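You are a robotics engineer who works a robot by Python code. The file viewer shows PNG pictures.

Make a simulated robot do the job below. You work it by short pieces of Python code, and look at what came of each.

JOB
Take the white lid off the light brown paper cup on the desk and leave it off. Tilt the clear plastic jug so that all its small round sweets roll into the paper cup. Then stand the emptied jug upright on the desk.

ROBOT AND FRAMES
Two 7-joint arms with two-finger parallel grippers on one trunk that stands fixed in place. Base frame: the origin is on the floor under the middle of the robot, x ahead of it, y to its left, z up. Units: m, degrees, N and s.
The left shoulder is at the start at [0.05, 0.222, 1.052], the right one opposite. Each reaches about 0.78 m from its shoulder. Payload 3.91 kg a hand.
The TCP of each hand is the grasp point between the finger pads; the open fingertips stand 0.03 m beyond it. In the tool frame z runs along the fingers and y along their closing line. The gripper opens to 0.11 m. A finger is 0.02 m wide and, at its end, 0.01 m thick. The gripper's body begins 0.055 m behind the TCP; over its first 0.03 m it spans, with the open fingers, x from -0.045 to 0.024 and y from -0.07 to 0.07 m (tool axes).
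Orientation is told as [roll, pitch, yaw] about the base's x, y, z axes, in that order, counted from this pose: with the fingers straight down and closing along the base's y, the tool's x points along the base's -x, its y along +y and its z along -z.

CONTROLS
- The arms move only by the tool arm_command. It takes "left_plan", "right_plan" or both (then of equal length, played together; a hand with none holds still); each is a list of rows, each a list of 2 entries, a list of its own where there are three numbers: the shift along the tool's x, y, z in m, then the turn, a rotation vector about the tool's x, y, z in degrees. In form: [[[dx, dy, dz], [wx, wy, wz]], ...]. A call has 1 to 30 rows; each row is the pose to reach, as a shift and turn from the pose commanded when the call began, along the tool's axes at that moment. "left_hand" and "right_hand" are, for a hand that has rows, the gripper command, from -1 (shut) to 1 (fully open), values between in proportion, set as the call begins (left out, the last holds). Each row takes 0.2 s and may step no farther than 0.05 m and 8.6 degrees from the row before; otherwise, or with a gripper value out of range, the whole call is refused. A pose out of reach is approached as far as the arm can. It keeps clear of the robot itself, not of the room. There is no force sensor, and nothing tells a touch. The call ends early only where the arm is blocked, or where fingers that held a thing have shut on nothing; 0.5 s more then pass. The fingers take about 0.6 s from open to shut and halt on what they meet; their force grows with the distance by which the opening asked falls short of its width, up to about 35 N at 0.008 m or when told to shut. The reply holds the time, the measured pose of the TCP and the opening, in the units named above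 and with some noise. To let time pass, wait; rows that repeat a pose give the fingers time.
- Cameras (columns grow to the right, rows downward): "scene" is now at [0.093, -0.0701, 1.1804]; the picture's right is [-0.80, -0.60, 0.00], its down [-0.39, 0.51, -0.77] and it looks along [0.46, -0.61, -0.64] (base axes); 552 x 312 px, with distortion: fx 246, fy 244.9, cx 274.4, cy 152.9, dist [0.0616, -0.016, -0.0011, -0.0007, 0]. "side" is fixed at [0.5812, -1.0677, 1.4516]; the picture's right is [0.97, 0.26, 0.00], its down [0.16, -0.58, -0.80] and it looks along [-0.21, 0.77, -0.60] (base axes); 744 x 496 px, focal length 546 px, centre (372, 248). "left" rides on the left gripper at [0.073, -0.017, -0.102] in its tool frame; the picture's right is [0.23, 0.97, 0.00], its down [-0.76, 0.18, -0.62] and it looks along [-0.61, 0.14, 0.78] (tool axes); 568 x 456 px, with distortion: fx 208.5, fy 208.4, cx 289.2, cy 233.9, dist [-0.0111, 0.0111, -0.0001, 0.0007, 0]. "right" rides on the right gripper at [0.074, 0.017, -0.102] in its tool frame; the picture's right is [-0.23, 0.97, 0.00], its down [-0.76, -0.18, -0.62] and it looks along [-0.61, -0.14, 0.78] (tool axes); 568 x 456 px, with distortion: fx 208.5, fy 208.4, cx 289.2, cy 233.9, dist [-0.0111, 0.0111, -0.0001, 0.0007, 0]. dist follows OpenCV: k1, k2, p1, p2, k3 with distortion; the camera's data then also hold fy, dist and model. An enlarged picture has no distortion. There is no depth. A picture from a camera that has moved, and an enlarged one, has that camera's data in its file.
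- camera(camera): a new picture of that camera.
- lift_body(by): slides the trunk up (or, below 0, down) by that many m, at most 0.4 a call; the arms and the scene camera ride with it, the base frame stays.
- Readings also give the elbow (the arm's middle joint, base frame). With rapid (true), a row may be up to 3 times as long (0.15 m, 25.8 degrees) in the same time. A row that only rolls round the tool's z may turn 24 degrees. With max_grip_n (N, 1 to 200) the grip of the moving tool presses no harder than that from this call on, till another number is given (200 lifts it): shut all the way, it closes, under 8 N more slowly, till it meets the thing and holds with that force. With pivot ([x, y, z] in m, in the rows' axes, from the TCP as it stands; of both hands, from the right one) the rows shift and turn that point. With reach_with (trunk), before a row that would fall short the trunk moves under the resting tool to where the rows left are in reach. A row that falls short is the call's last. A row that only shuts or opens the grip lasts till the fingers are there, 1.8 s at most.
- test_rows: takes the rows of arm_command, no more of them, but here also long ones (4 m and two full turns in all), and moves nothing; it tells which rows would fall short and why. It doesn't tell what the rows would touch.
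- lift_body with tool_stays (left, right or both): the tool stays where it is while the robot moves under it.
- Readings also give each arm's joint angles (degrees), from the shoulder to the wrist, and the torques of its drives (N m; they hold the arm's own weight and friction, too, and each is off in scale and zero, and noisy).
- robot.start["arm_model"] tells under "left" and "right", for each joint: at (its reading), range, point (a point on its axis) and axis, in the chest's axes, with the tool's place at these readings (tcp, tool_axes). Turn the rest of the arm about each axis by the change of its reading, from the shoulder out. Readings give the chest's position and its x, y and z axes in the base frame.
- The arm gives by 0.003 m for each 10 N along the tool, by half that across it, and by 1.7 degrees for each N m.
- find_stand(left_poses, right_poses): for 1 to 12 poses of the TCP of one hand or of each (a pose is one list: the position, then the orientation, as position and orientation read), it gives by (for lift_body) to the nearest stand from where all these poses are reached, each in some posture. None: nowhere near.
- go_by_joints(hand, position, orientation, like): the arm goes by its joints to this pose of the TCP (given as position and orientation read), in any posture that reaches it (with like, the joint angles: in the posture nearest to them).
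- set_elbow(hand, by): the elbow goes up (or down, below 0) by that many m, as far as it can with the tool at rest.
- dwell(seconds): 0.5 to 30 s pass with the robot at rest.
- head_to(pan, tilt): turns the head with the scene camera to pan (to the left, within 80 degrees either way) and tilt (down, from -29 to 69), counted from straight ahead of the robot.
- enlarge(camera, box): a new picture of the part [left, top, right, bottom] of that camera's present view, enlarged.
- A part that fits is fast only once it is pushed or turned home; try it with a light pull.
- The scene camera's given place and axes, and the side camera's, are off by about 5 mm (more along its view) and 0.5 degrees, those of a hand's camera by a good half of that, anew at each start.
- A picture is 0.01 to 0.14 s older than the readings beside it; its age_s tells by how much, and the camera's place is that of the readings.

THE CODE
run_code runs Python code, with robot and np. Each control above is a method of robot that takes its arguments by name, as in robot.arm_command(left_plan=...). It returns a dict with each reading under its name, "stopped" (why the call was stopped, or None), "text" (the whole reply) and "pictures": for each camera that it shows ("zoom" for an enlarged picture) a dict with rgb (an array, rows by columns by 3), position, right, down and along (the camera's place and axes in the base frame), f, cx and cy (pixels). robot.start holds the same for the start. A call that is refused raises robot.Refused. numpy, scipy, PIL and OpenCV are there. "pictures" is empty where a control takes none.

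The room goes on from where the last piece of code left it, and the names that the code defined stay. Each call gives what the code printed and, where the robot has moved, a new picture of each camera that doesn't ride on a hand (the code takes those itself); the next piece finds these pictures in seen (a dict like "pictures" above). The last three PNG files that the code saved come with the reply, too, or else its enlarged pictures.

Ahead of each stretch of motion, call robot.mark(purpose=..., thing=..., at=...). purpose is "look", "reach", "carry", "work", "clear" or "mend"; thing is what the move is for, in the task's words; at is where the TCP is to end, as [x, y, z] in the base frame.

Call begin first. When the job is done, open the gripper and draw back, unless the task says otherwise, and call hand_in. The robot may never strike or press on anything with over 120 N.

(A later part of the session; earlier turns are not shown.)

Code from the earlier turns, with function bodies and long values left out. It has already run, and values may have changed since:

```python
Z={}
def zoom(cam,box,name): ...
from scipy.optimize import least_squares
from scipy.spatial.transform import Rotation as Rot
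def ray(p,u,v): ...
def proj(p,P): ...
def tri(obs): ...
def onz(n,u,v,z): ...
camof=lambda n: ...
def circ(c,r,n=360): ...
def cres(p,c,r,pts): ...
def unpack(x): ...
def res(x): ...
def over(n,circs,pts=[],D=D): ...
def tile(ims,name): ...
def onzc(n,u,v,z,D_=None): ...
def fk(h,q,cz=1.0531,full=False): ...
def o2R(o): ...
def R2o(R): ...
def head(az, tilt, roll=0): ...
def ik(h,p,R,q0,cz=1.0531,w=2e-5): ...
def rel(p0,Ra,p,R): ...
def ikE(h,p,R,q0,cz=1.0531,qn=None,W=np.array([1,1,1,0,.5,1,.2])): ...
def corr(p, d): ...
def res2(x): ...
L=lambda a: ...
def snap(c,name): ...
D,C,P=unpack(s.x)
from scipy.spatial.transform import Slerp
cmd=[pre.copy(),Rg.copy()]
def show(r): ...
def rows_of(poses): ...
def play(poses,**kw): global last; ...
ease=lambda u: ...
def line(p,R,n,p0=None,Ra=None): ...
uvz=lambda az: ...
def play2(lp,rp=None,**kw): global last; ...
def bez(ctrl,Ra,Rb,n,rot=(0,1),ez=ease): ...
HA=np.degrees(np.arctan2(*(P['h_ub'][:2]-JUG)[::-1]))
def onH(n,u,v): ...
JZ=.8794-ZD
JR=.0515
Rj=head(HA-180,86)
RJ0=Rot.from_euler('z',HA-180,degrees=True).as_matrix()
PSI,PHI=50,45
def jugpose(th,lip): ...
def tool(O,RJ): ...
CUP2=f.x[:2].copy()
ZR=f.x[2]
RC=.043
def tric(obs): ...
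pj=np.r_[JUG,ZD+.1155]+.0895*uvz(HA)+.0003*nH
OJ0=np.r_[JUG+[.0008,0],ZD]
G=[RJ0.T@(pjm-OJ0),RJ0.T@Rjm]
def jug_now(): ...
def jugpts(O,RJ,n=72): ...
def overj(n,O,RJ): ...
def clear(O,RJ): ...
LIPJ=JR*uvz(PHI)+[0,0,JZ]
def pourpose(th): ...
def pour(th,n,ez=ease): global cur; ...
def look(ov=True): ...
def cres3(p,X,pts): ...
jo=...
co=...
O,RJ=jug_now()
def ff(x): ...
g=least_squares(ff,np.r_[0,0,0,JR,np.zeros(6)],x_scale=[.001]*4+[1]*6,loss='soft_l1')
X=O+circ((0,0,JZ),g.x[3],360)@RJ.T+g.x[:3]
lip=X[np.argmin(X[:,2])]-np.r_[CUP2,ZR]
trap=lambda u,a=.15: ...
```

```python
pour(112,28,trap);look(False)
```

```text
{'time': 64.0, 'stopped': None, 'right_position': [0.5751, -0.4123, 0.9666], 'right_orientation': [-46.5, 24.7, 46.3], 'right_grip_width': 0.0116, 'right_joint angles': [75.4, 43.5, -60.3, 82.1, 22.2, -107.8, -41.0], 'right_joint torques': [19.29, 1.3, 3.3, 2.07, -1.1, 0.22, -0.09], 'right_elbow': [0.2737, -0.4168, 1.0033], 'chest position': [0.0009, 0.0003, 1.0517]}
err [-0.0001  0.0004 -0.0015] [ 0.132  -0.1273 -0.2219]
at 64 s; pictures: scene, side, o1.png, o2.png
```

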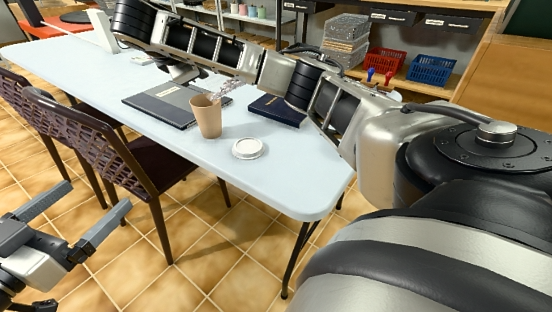

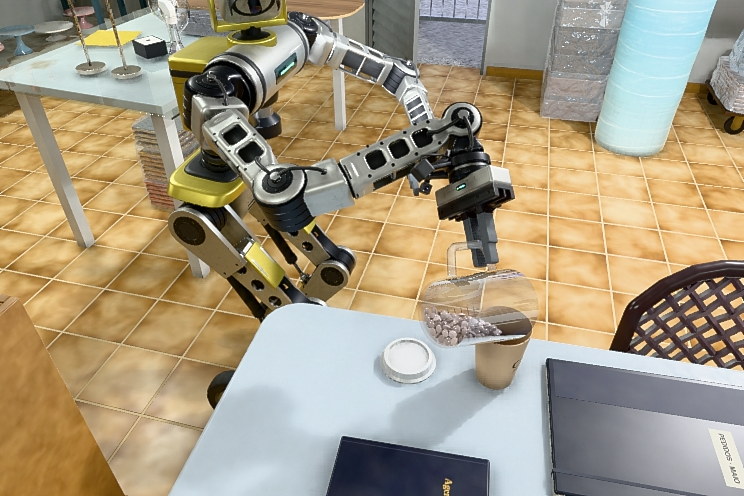

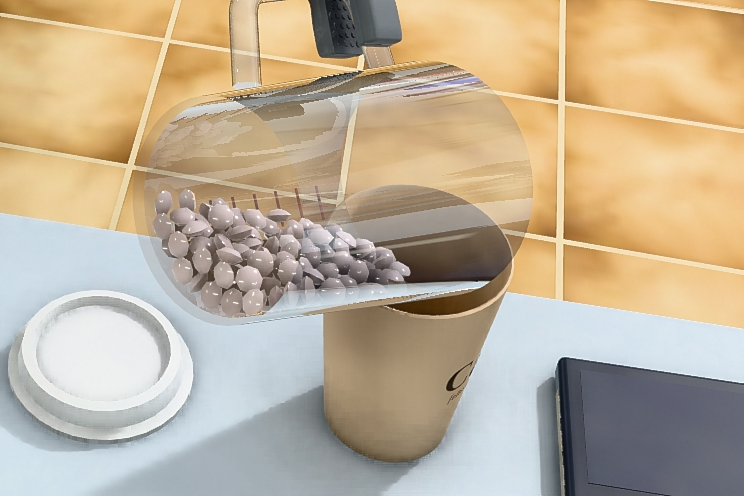

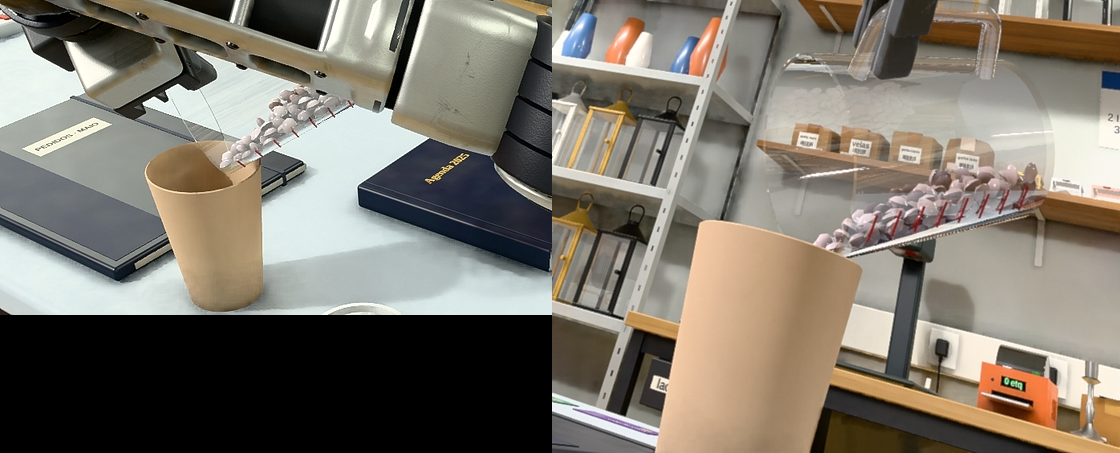

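```python
t=robot.test_rows(right_plan=rows_of([tool(*pourpose(th)) for th in(115,119,123,127,131,135,140)]))['text'];print(t)
if t.startswith('every'):
    pour(119,30,trap);look(False)
```

```text
every row is in reach
{'time': 70.2, 'stopped': None, 'right_position': [0.5852, -0.4011, 0.9615], 'right_orientation': [-47.1, 31.9, 46.2], 'right_grip_width': 0.0114, 'right_joint angles': [77.0, 39.1, -64.4, 77.0, 18.8, -109.3, -44.5], 'right_joint torques': [20.35, 0.75, 2.98, 1.93, -0.95, 0.05, -0.1], 'right_elbow': [0.2885, -0.3981, 1.0071], 'chest position': [0.0009, 0.0004, 1.0517]}
err [ 0.001   0.0009 -0.001 ] [-0.0821 -0.0419 -0.0308]
at 70 s; pictures: scene, side, o1.png, o2.png
```

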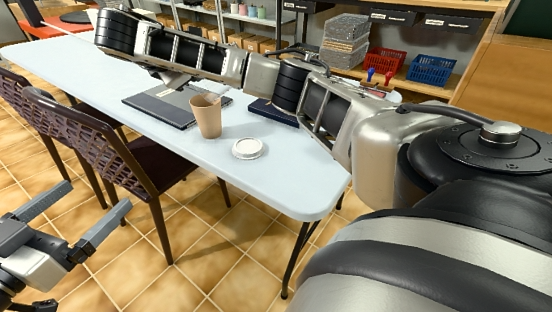

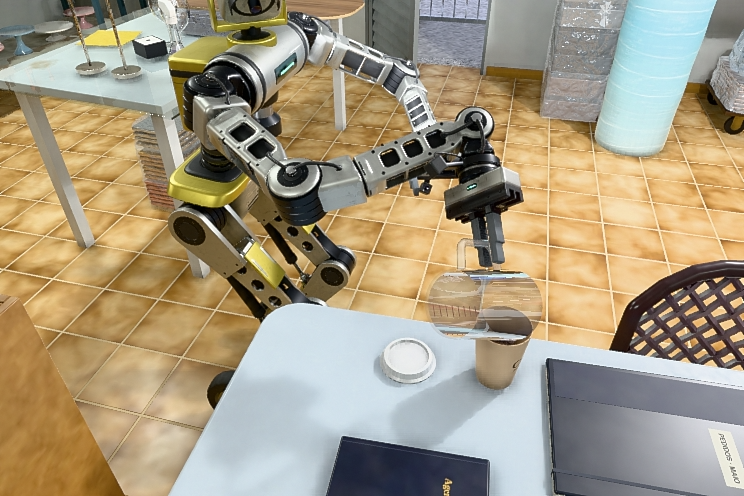

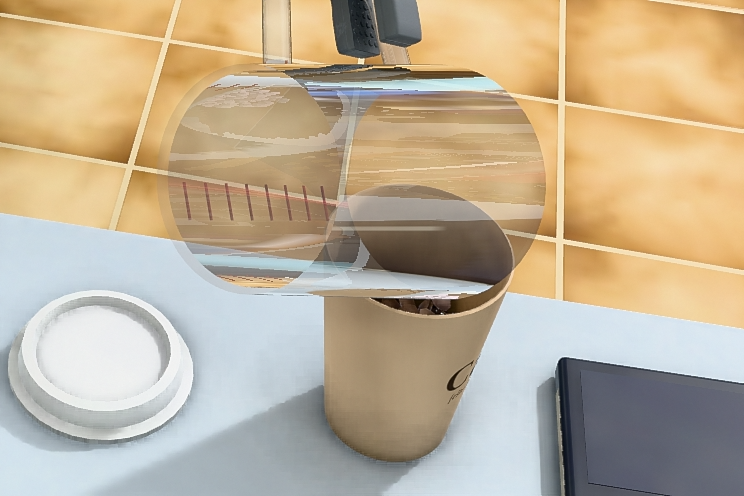

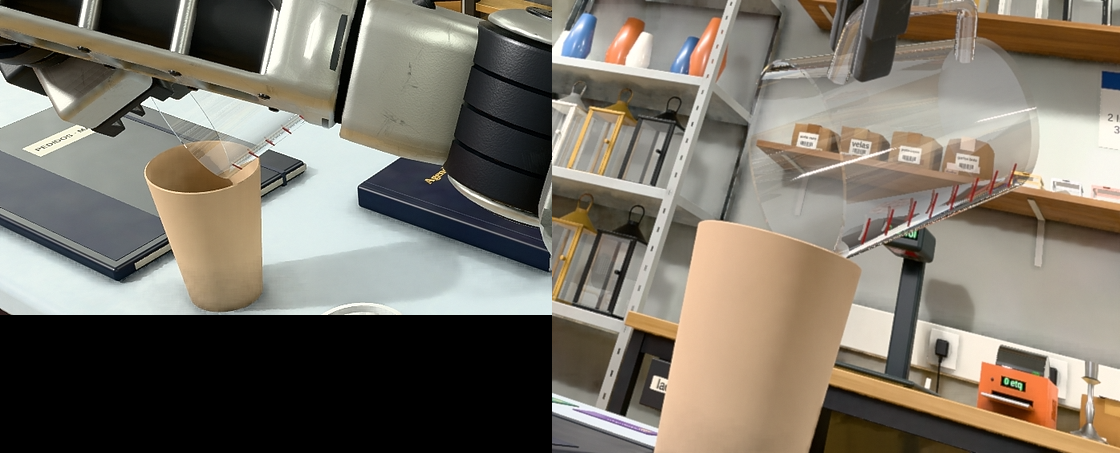

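```python
snap('right','r_e1')
zoom('right',[150,0,420,260],'r_e2')
zoom('side',[330,230,660,496],'s_e1')
```

```text
r_e2 (453, 568, 3) {'position': array([ 0.5003, -0.3635,  1.0508]), 'right': array([-0.6075,  0.3242, -0.7251]), 'down': array([0.4054, 0.9116, 0.068 ]), 'along': array([ 0.6831, -0.2528, -0.6852]), 'f': 364.3, 'cx': 291.6, 'cy': 407.2, 'age_s': 0.101}
s_e1 (496, 744, 3) {'position': array([ 0.5812, -1.0677,  1.4516]), 'right': array([0.966 , 0.2585, 0.    ]), 'down': array([ 0.1556, -0.5815, -0.7985]), 'along': array([-0.2064,  0.7713, -0.602 ]), 'f': 1018.5, 'cx': 142.6, 'cy': 33.6, 'age_s': 0.119}
at 70 s; pictures: r_e1.png, r_e2.png, s_e1.png
```

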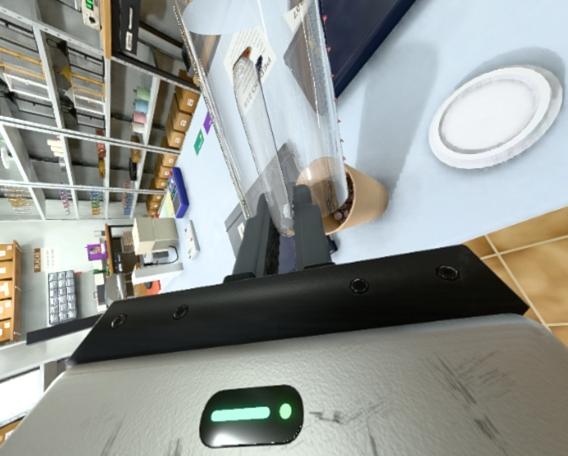

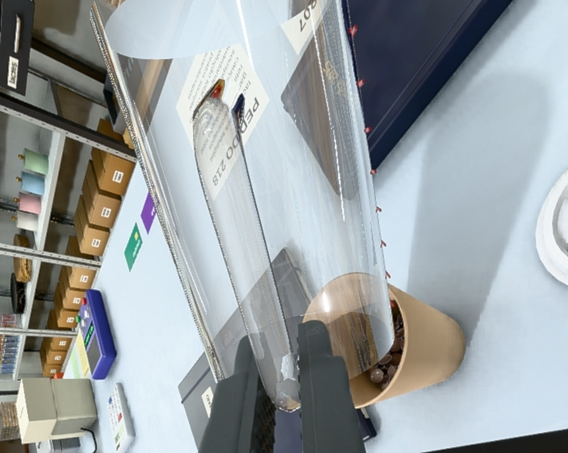

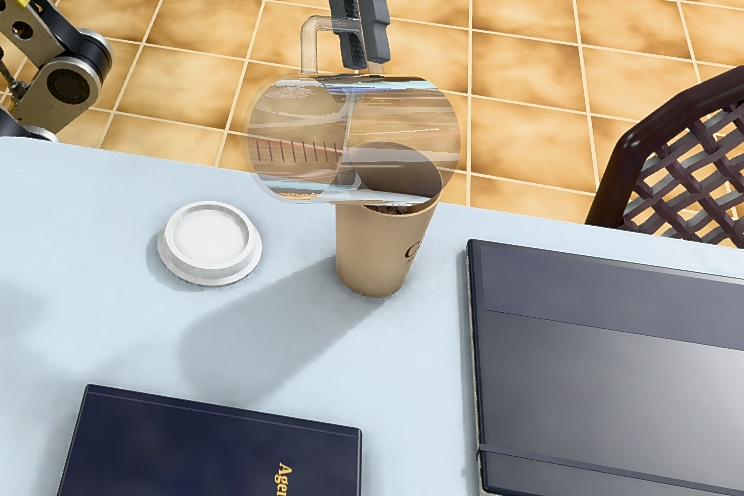

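```python
pend=pj+[0,0,.001]
pathC=bez([cmd[0],cmd[0]+[-.05,-.06,.07],[.36,-.55,1.0],pend+[-.005,-.002,.14],pend],cmd[1],Rj,30)
S=Slerp([0,1],Rot.from_matrix([cmd[1],Rj]))
pathC=[(p,S(trap(min(1,(i+1)/25),.25)).as_matrix()) for i,(p,_) in enumerate(pathC)]
ok=True;prev=cmd
for p,R in pathC:
    RJ=R@G[1].T;O=p-RJ@G[0];J=jugpts(O,RJ);st=np.linalg.norm(Rot.from_matrix(R@prev[1].T).as_rotvec(degrees=True));prev=(p,R)
    ov=J[J[:,0]>.405];bz=ov[:,2].min() if len(ov) else 9
    print(p,'tilt',np.degrees(np.arccos(RJ[2,2])).round(),'step',st.round(1),'minz',J[:,2].min().round(3),round(bz,3),'cup',clear(O,RJ).round(3),'lip',O+RJ@LIPJ)
    ok&=st<8.5 and clear(O,RJ)>.006 and bz>.79
t=robot.test_rows(right_plan=rows_of(pathC))['text'];print(t,ok)
if t.startswith('every') and ok:
    robot.mark(purpose='carry',thing='emptied jug',at=L(pend))
    play(pathC)
    zoom('side',[180,280,360,490],'s_f1');zoom('side',[450,290,550,395],'s_f2')
    tile([Z['s_f1']['rgb'],overj('s_f1',OJ0,RJ0)],'o1.png')
```

```text
[ 0.5835 -0.4028  0.9635] tilt 119.0 step 0.6 minz 0.851 0.851 cup 0.008 lip [ 0.6109 -0.4705  0.8506]
[ 0.5814 -0.4052  0.9662] tilt 117.0 step 1.7 minz 0.854 0.854 cup 0.009 lip [ 0.6111 -0.4726  0.8537]
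[ 0.5777 -0.4092  0.9703] tilt 115.0 step 2.8 minz 0.859 0.859 cup 0.012 lip [ 0.6114 -0.4761  0.8586]
[ 0.5723 -0.4145  0.9752] tilt 112.0 step 4.0 minz 0.865 0.865 cup 0.015 lip [ 0.6115 -0.481   0.8651]
[ 0.5649 -0.4212  0.9806] tilt 108.0 step 5.1 minz 0.872 0.872 cup 0.02 lip [ 0.6111 -0.4873  0.8729]
[ 0.5556 -0.429   0.9859] tilt 103.0 step 6.3 minz 0.881 0.881 cup 0.027 lip [ 0.61   -0.4949  0.8821]
[ 0.5444 -0.4378  0.9909] tilt 97.0 step 7.1 minz 0.891 0.891 cup 0.036 lip [ 0.6075 -0.504   0.8922]
[ 0.5315 -0.4472  0.9951] tilt 91.0 step 7.1 minz 0.9 0.9 cup 0.048 lip [ 0.6026 -0.5142  0.9027]
[ 0.517  -0.4573  0.9986] tilt 85.0 step 7.1 minz 0.903 0.903 cup 0.061 lip [ 0.5954 -0.5256  0.9132]
[ 0.5012 -0.4679  1.0011] tilt 78.0 step 7.1 minz 0.897 0.897 cup 0.075 lip [ 0.5859 -0.5378  0.9236]
[ 0.4842 -0.4787  1.0027] tilt 72.0 step 7.1 minz 0.892 0.892 cup 0.091 lip [ 0.5744 -0.5508  0.9337]
[ 0.4664 -0.4897  1.0033] tilt 65.0 step 7.1 minz 0.886 0.886 cup 0.109 lip [ 0.5608 -0.5643  0.9432]
[ 0.448  -0.5008  1.0029] tilt 59.0 step 7.1 minz 0.88 0.88 cup 0.127 lip [ 0.5455 -0.5784  0.9521]
[ 0.4291 -0.5119  1.0014] tilt 52.0 step 7.1 minz 0.875 0.875 cup 0.147 lip [ 0.5285 -0.5927  0.9602]
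[ 0.4101 -0.5229  0.9988] tilt 46.0 step 7.1 minz 0.869 0.869 cup 0.167 lip [ 0.5101 -0.6071  0.9672]
[ 0.3912 -0.5337  0.9948] tilt 39.0 step 7.1 minz 0.863 0.968 cup 0.188 lip [ 0.4905 -0.6216  0.9727]
[ 0.3727 -0.5441  0.9894] tilt 33.0 step 7.1 minz 0.858 0.972 cup 0.208 lip [ 0.4702 -0.6358  0.9766]
[ 0.355  -0.5539  0.9821] tilt 26.0 step 7.1 minz 0.851 0.974 cup 0.227 lip [ 0.4494 -0.6496  0.9783]
[ 0.3386 -0.563   0.9728] tilt 19.0 step 7.1 minz 0.844 0.974 cup 0.244 lip [ 0.4288 -0.6626  0.9774]
[ 0.3242 -0.5709  0.9612] tilt 13.0 step 6.3 minz 0.836 0.97 cup 0.257 lip [ 0.4097 -0.6741  0.9726]
[ 0.3126 -0.5773  0.9473] tilt 9.0 step 5.1 minz 0.825 9 cup 0.268 lip [ 0.3938 -0.6833  0.964 ]
[ 0.3043 -0.582   0.9321] tilt 5.0 step 4.0 minz 0.813 9 cup 0.275 lip [ 0.3817 -0.69    0.9525]
[ 0.2989 -0.585   0.9167] tilt 2.0 step 2.8 minz 0.8 9 cup 0.279 lip [ 0.3734 -0.6946  0.9397]
[ 0.2958 -0.5868  0.9021] tilt 1.0 step 1.7 minz 0.787 9 cup 0.282 lip [ 0.3685 -0.6973  0.9265]
[ 0.2942 -0.5878  0.889 ] tilt 0.0 step 0.6 minz 0.774 9 cup 0.283 lip [ 0.3663 -0.6985  0.9139]
[ 0.2935 -0.5882  0.8777] tilt 0.0 step 0.0 minz 0.763 9 cup 0.283 lip [ 0.3656 -0.6989  0.9026]
[ 0.2933 -0.5884  0.8686] tilt 0.0 step 0.0 minz 0.753 9 cup 0.283 lip [ 0.3655 -0.6991  0.8935]
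[ 0.2934 -0.5884  0.8618] tilt 0.0 step 0.0 minz 0.747 9 cup 0.283 lip [ 0.3655 -0.6991  0.8867]
[ 0.2935 -0.5883  0.8576] tilt 0.0 step 0.0 minz 0.742 9 cup 0.283 lip [ 0.3656 -0.6991  0.8825]
[ 0.2935 -0.5883  0.8562] tilt 0.0 step 0.0 minz 0.741 9 cup 0.282 lip [ 0.3657 -0.699   0.8811]
every row is in reach True
{'time': 76.6, 'stopped': None, 'right_position': [0.2939, -0.588, 0.8557], 'right_orientation': [-1.4, -85.9, -71.9], 'right_grip_width': 0.0114, 'right_joint angles': [31.0, 94.5, -76.0, 121.5, -8.0, -102.2, 131.7], 'right_joint torques': [5.08, 11.4, 2.63, 0.8, -0.83, -0.95, 0.02], 'right_elbow': [0.0509, -0.5195, 1.057], 'chest position': [0.0008, 0.0003, 1.0515]}
err [ 0.0004  0.0003 -0.0005] [ 0.0657  0.1243 -0.111 ]
s_f1 (496, 744, 3) {'position': array([ 0.5812, -1.0677,  1.4516]), 'right': array([0.966 , 0.2585, 0.    ]), 'down': array([ 0.1556, -0.5815, -0.7985]), 'along': array([-0.2064,  0.7713, -0.602 ]), 'f': 1290.1, 'cx': 612.9, 'cy': -75.6, 'age_s': 0.118}
s_f2 (496, 744, 3) {'position': array([ 0.5812, -1.0677,  1.4516]), 'right': array([0.966 , 0.2585, 0.    ]), 'down': array([ 0.1556, -0.5815, -0.7985]), 'along': array([-0.2064,  0.7713, -0.602 ]), 'f': 2580.3, 'cx': -232.6, 'cy': -198.4, 'age_s': 0.118}
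at 77 s; pictures: scene, side, s_f1.png, s_f2.png, o1.png
```

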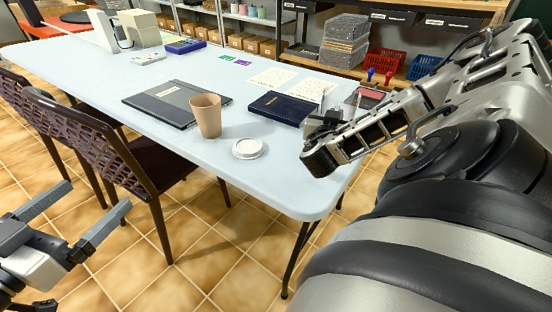

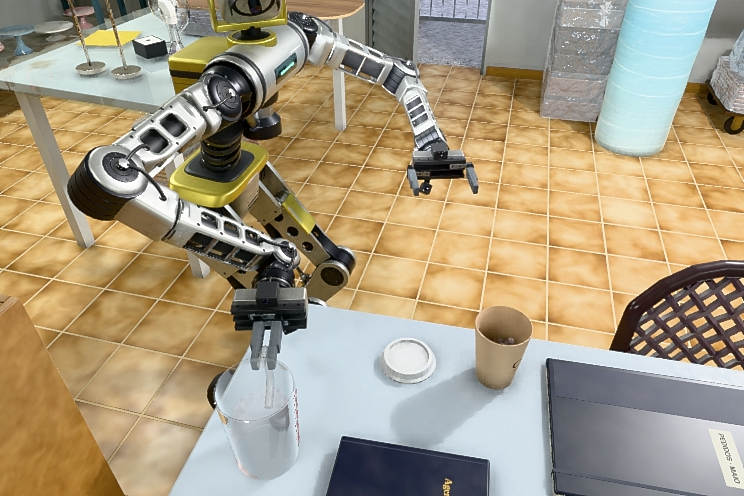

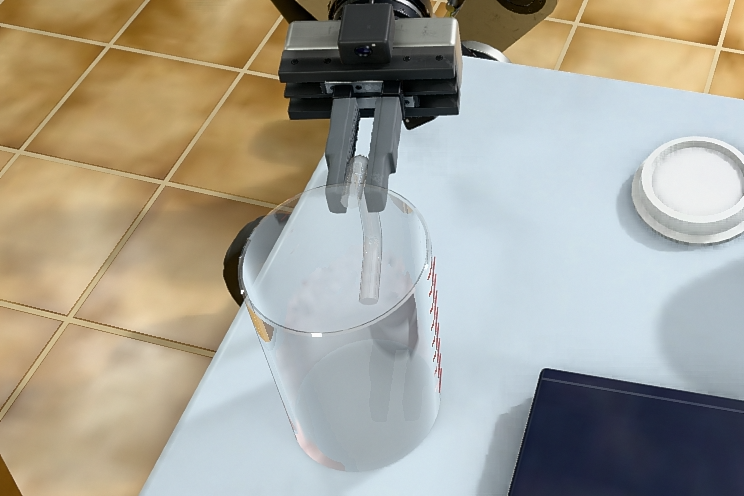

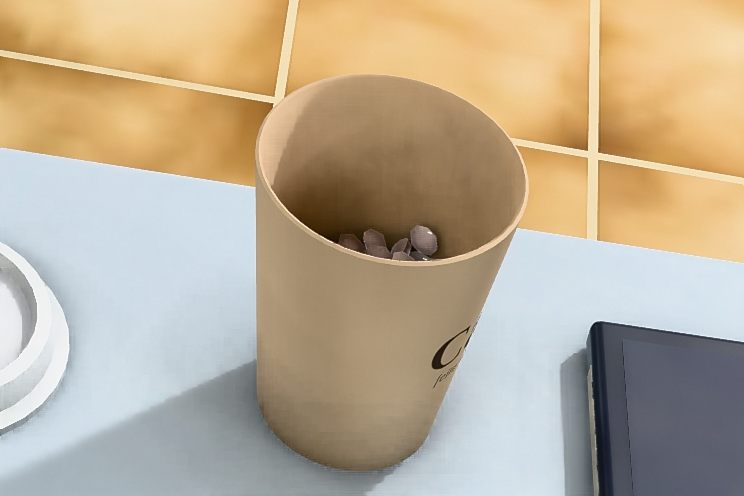

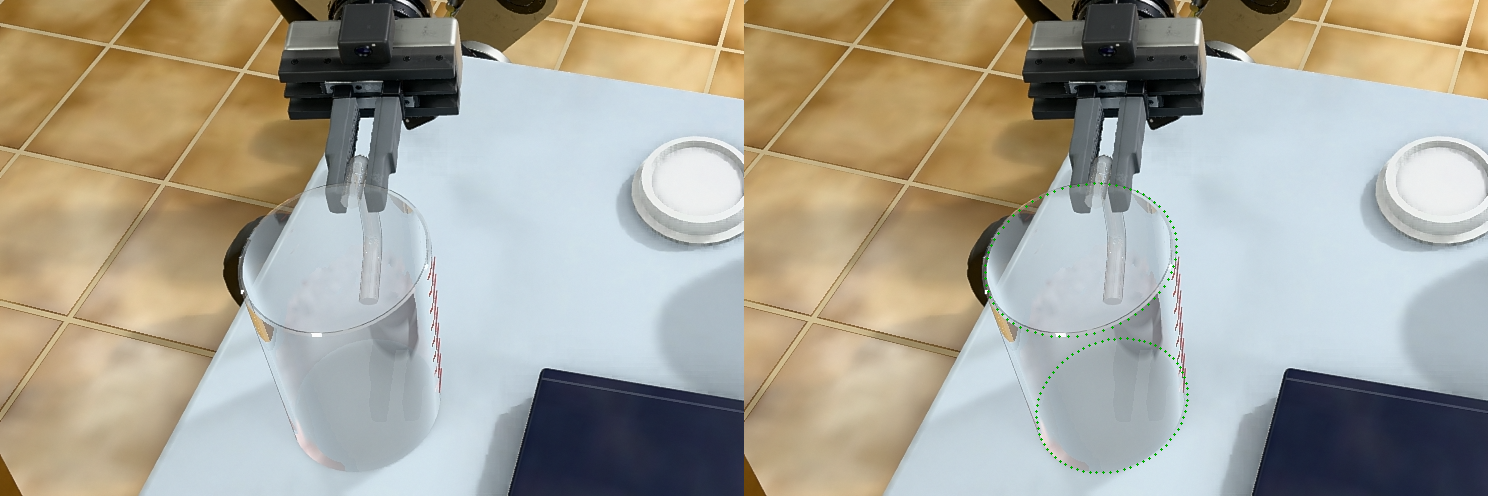

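```python
pout=np.array([.30,-.505,.905]);Rout=head(-68,66)
pathD=bez([cmd[0],cmd[0]+.06*uvz(HA)+[0,0,.015],pout],cmd[1],Rout,9)
t=robot.test_rows(right_plan=rows_of(pathD))['text'];print(t)
if t.startswith('every'):
    robot.mark(purpose='clear',thing='emptied jug',at=L(pout))
    r=play([(cmd[0],cmd[1])],right_hand=1)
    if r['right_grip_width']>.05:play(pathD)
zoom('side',[170,280,620,496],'s_z1');zoom('scene',[100,40,420,312],'c_z1');zoom('side',[300,100,700,350],'s_z2')
```

```text
every row is in reach
{'time': 77.6, 'stopped': None, 'right_position': [0.2929, -0.5889, 0.8577], 'right_orientation': [-1.1, -85.9, -72.1], 'right_grip_width': 0.11, 'right_joint angles': [31.1, 94.7, -75.9, 121.6, -7.9, -102.1, 131.6], 'right_joint torques': [5.16, 11.35, 2.48, 0.68, -0.67, -0.76, 0.01], 'right_elbow': [0.052, -0.5201, 1.059], 'chest position': [0.0008, 0.0004, 1.0515]}
err [-0.0006 -0.0006  0.0015] [ 0.0723  0.104  -0.0117]
{'time': 79.7, 'stopped': None, 'right_position': [0.2993, -0.5051, 0.9054], 'right_orientation': [0.1, -66.1, -68.3], 'right_grip_width': 0.11, 'right_joint angles': [41.0, 101.1, -64.4, 141.3, 18.0, -101.0, 118.6], 'right_joint torques': [4.18, 7.97, 2.6, 0.68, -0.81, -0.54, 0.0], 'right_elbow': [0.0315, -0.5185, 1.086], 'chest position': [0.0008, 0.0004, 1.0515]}
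err [-0.0007 -0.0001  0.0004] [-0.0777 -0.0749 -0.2086]
s_z1 (496, 744, 3) {'position': array([ 0.5812, -1.0677,  1.4516]), 'right': array([0.966 , 0.2585, 0.    ]), 'down': array([ 0.1556, -0.5815, -0.7985]), 'along': array([-0.2064,  0.7713, -0.602 ]), 'f': 903.1, 'cx': 334.0, 'cy': 86.0, 'age_s': 0.118}
c_z1 (315, 552, 3) {'position': array([ 0.093 , -0.0701,  1.1802]), 'right': array([-0.7973, -0.6035,  0.    ]), 'down': array([-0.3857,  0.5097, -0.7691]), 'along': array([ 0.4642, -0.6132, -0.6392]), 'f': 288.2, 'cx': 291.5, 'cy': 130.9, 'age_s': 0.113}
s_z2 (496, 744, 3) {'position': array([ 0.5812, -1.0677,  1.4516]), 'right': array([0.966 , 0.2585, 0.    ]), 'down': array([ 0.1556, -0.5815, -0.7985]), 'along': array([-0.2064,  0.7713, -0.602 ]), 'f': 1016.0, 'cx': 133.9, 'cy': 290.8, 'age_s': 0.118}
at 80 s; pictures: scene, side, s_z1.png, c_z1.png, s_z2.png
```

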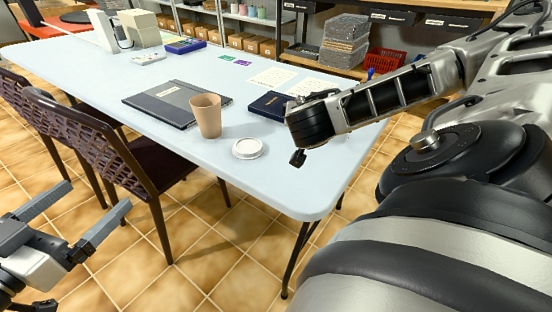

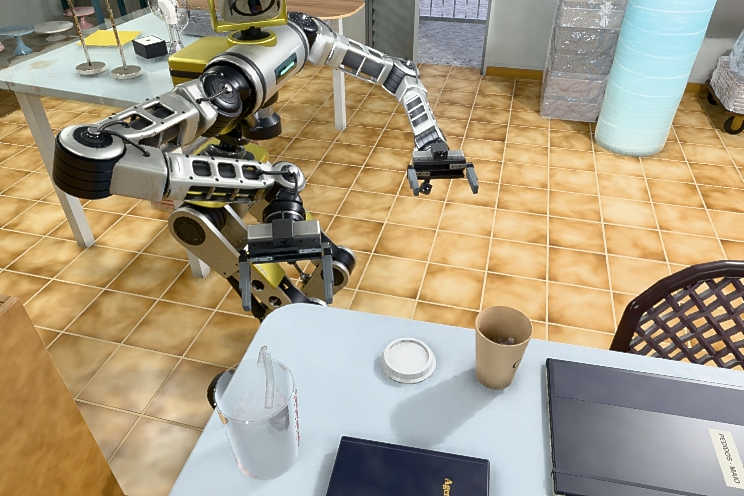

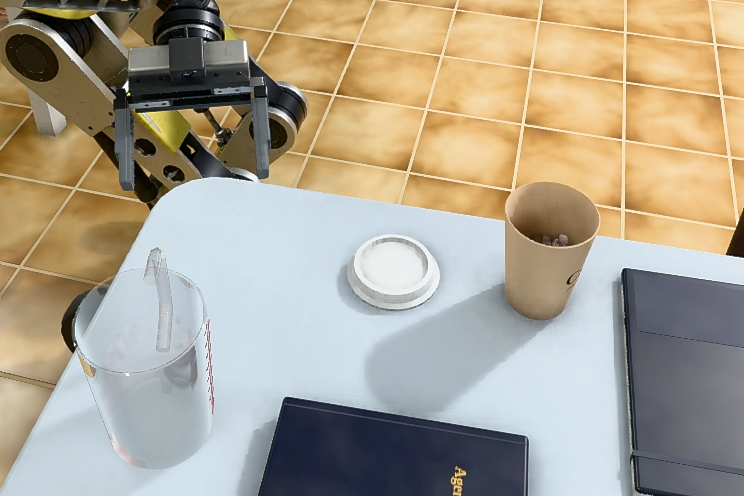

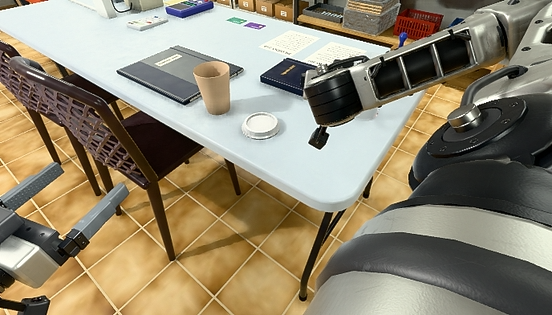

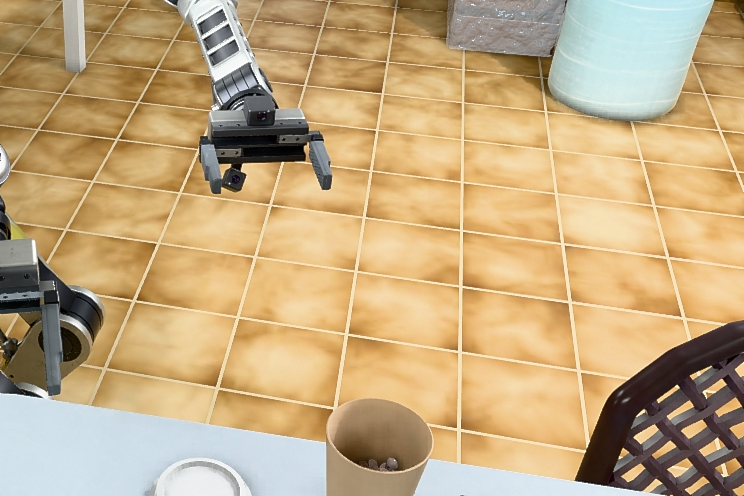

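Request:
hand_in()

```text
Handed in.
```

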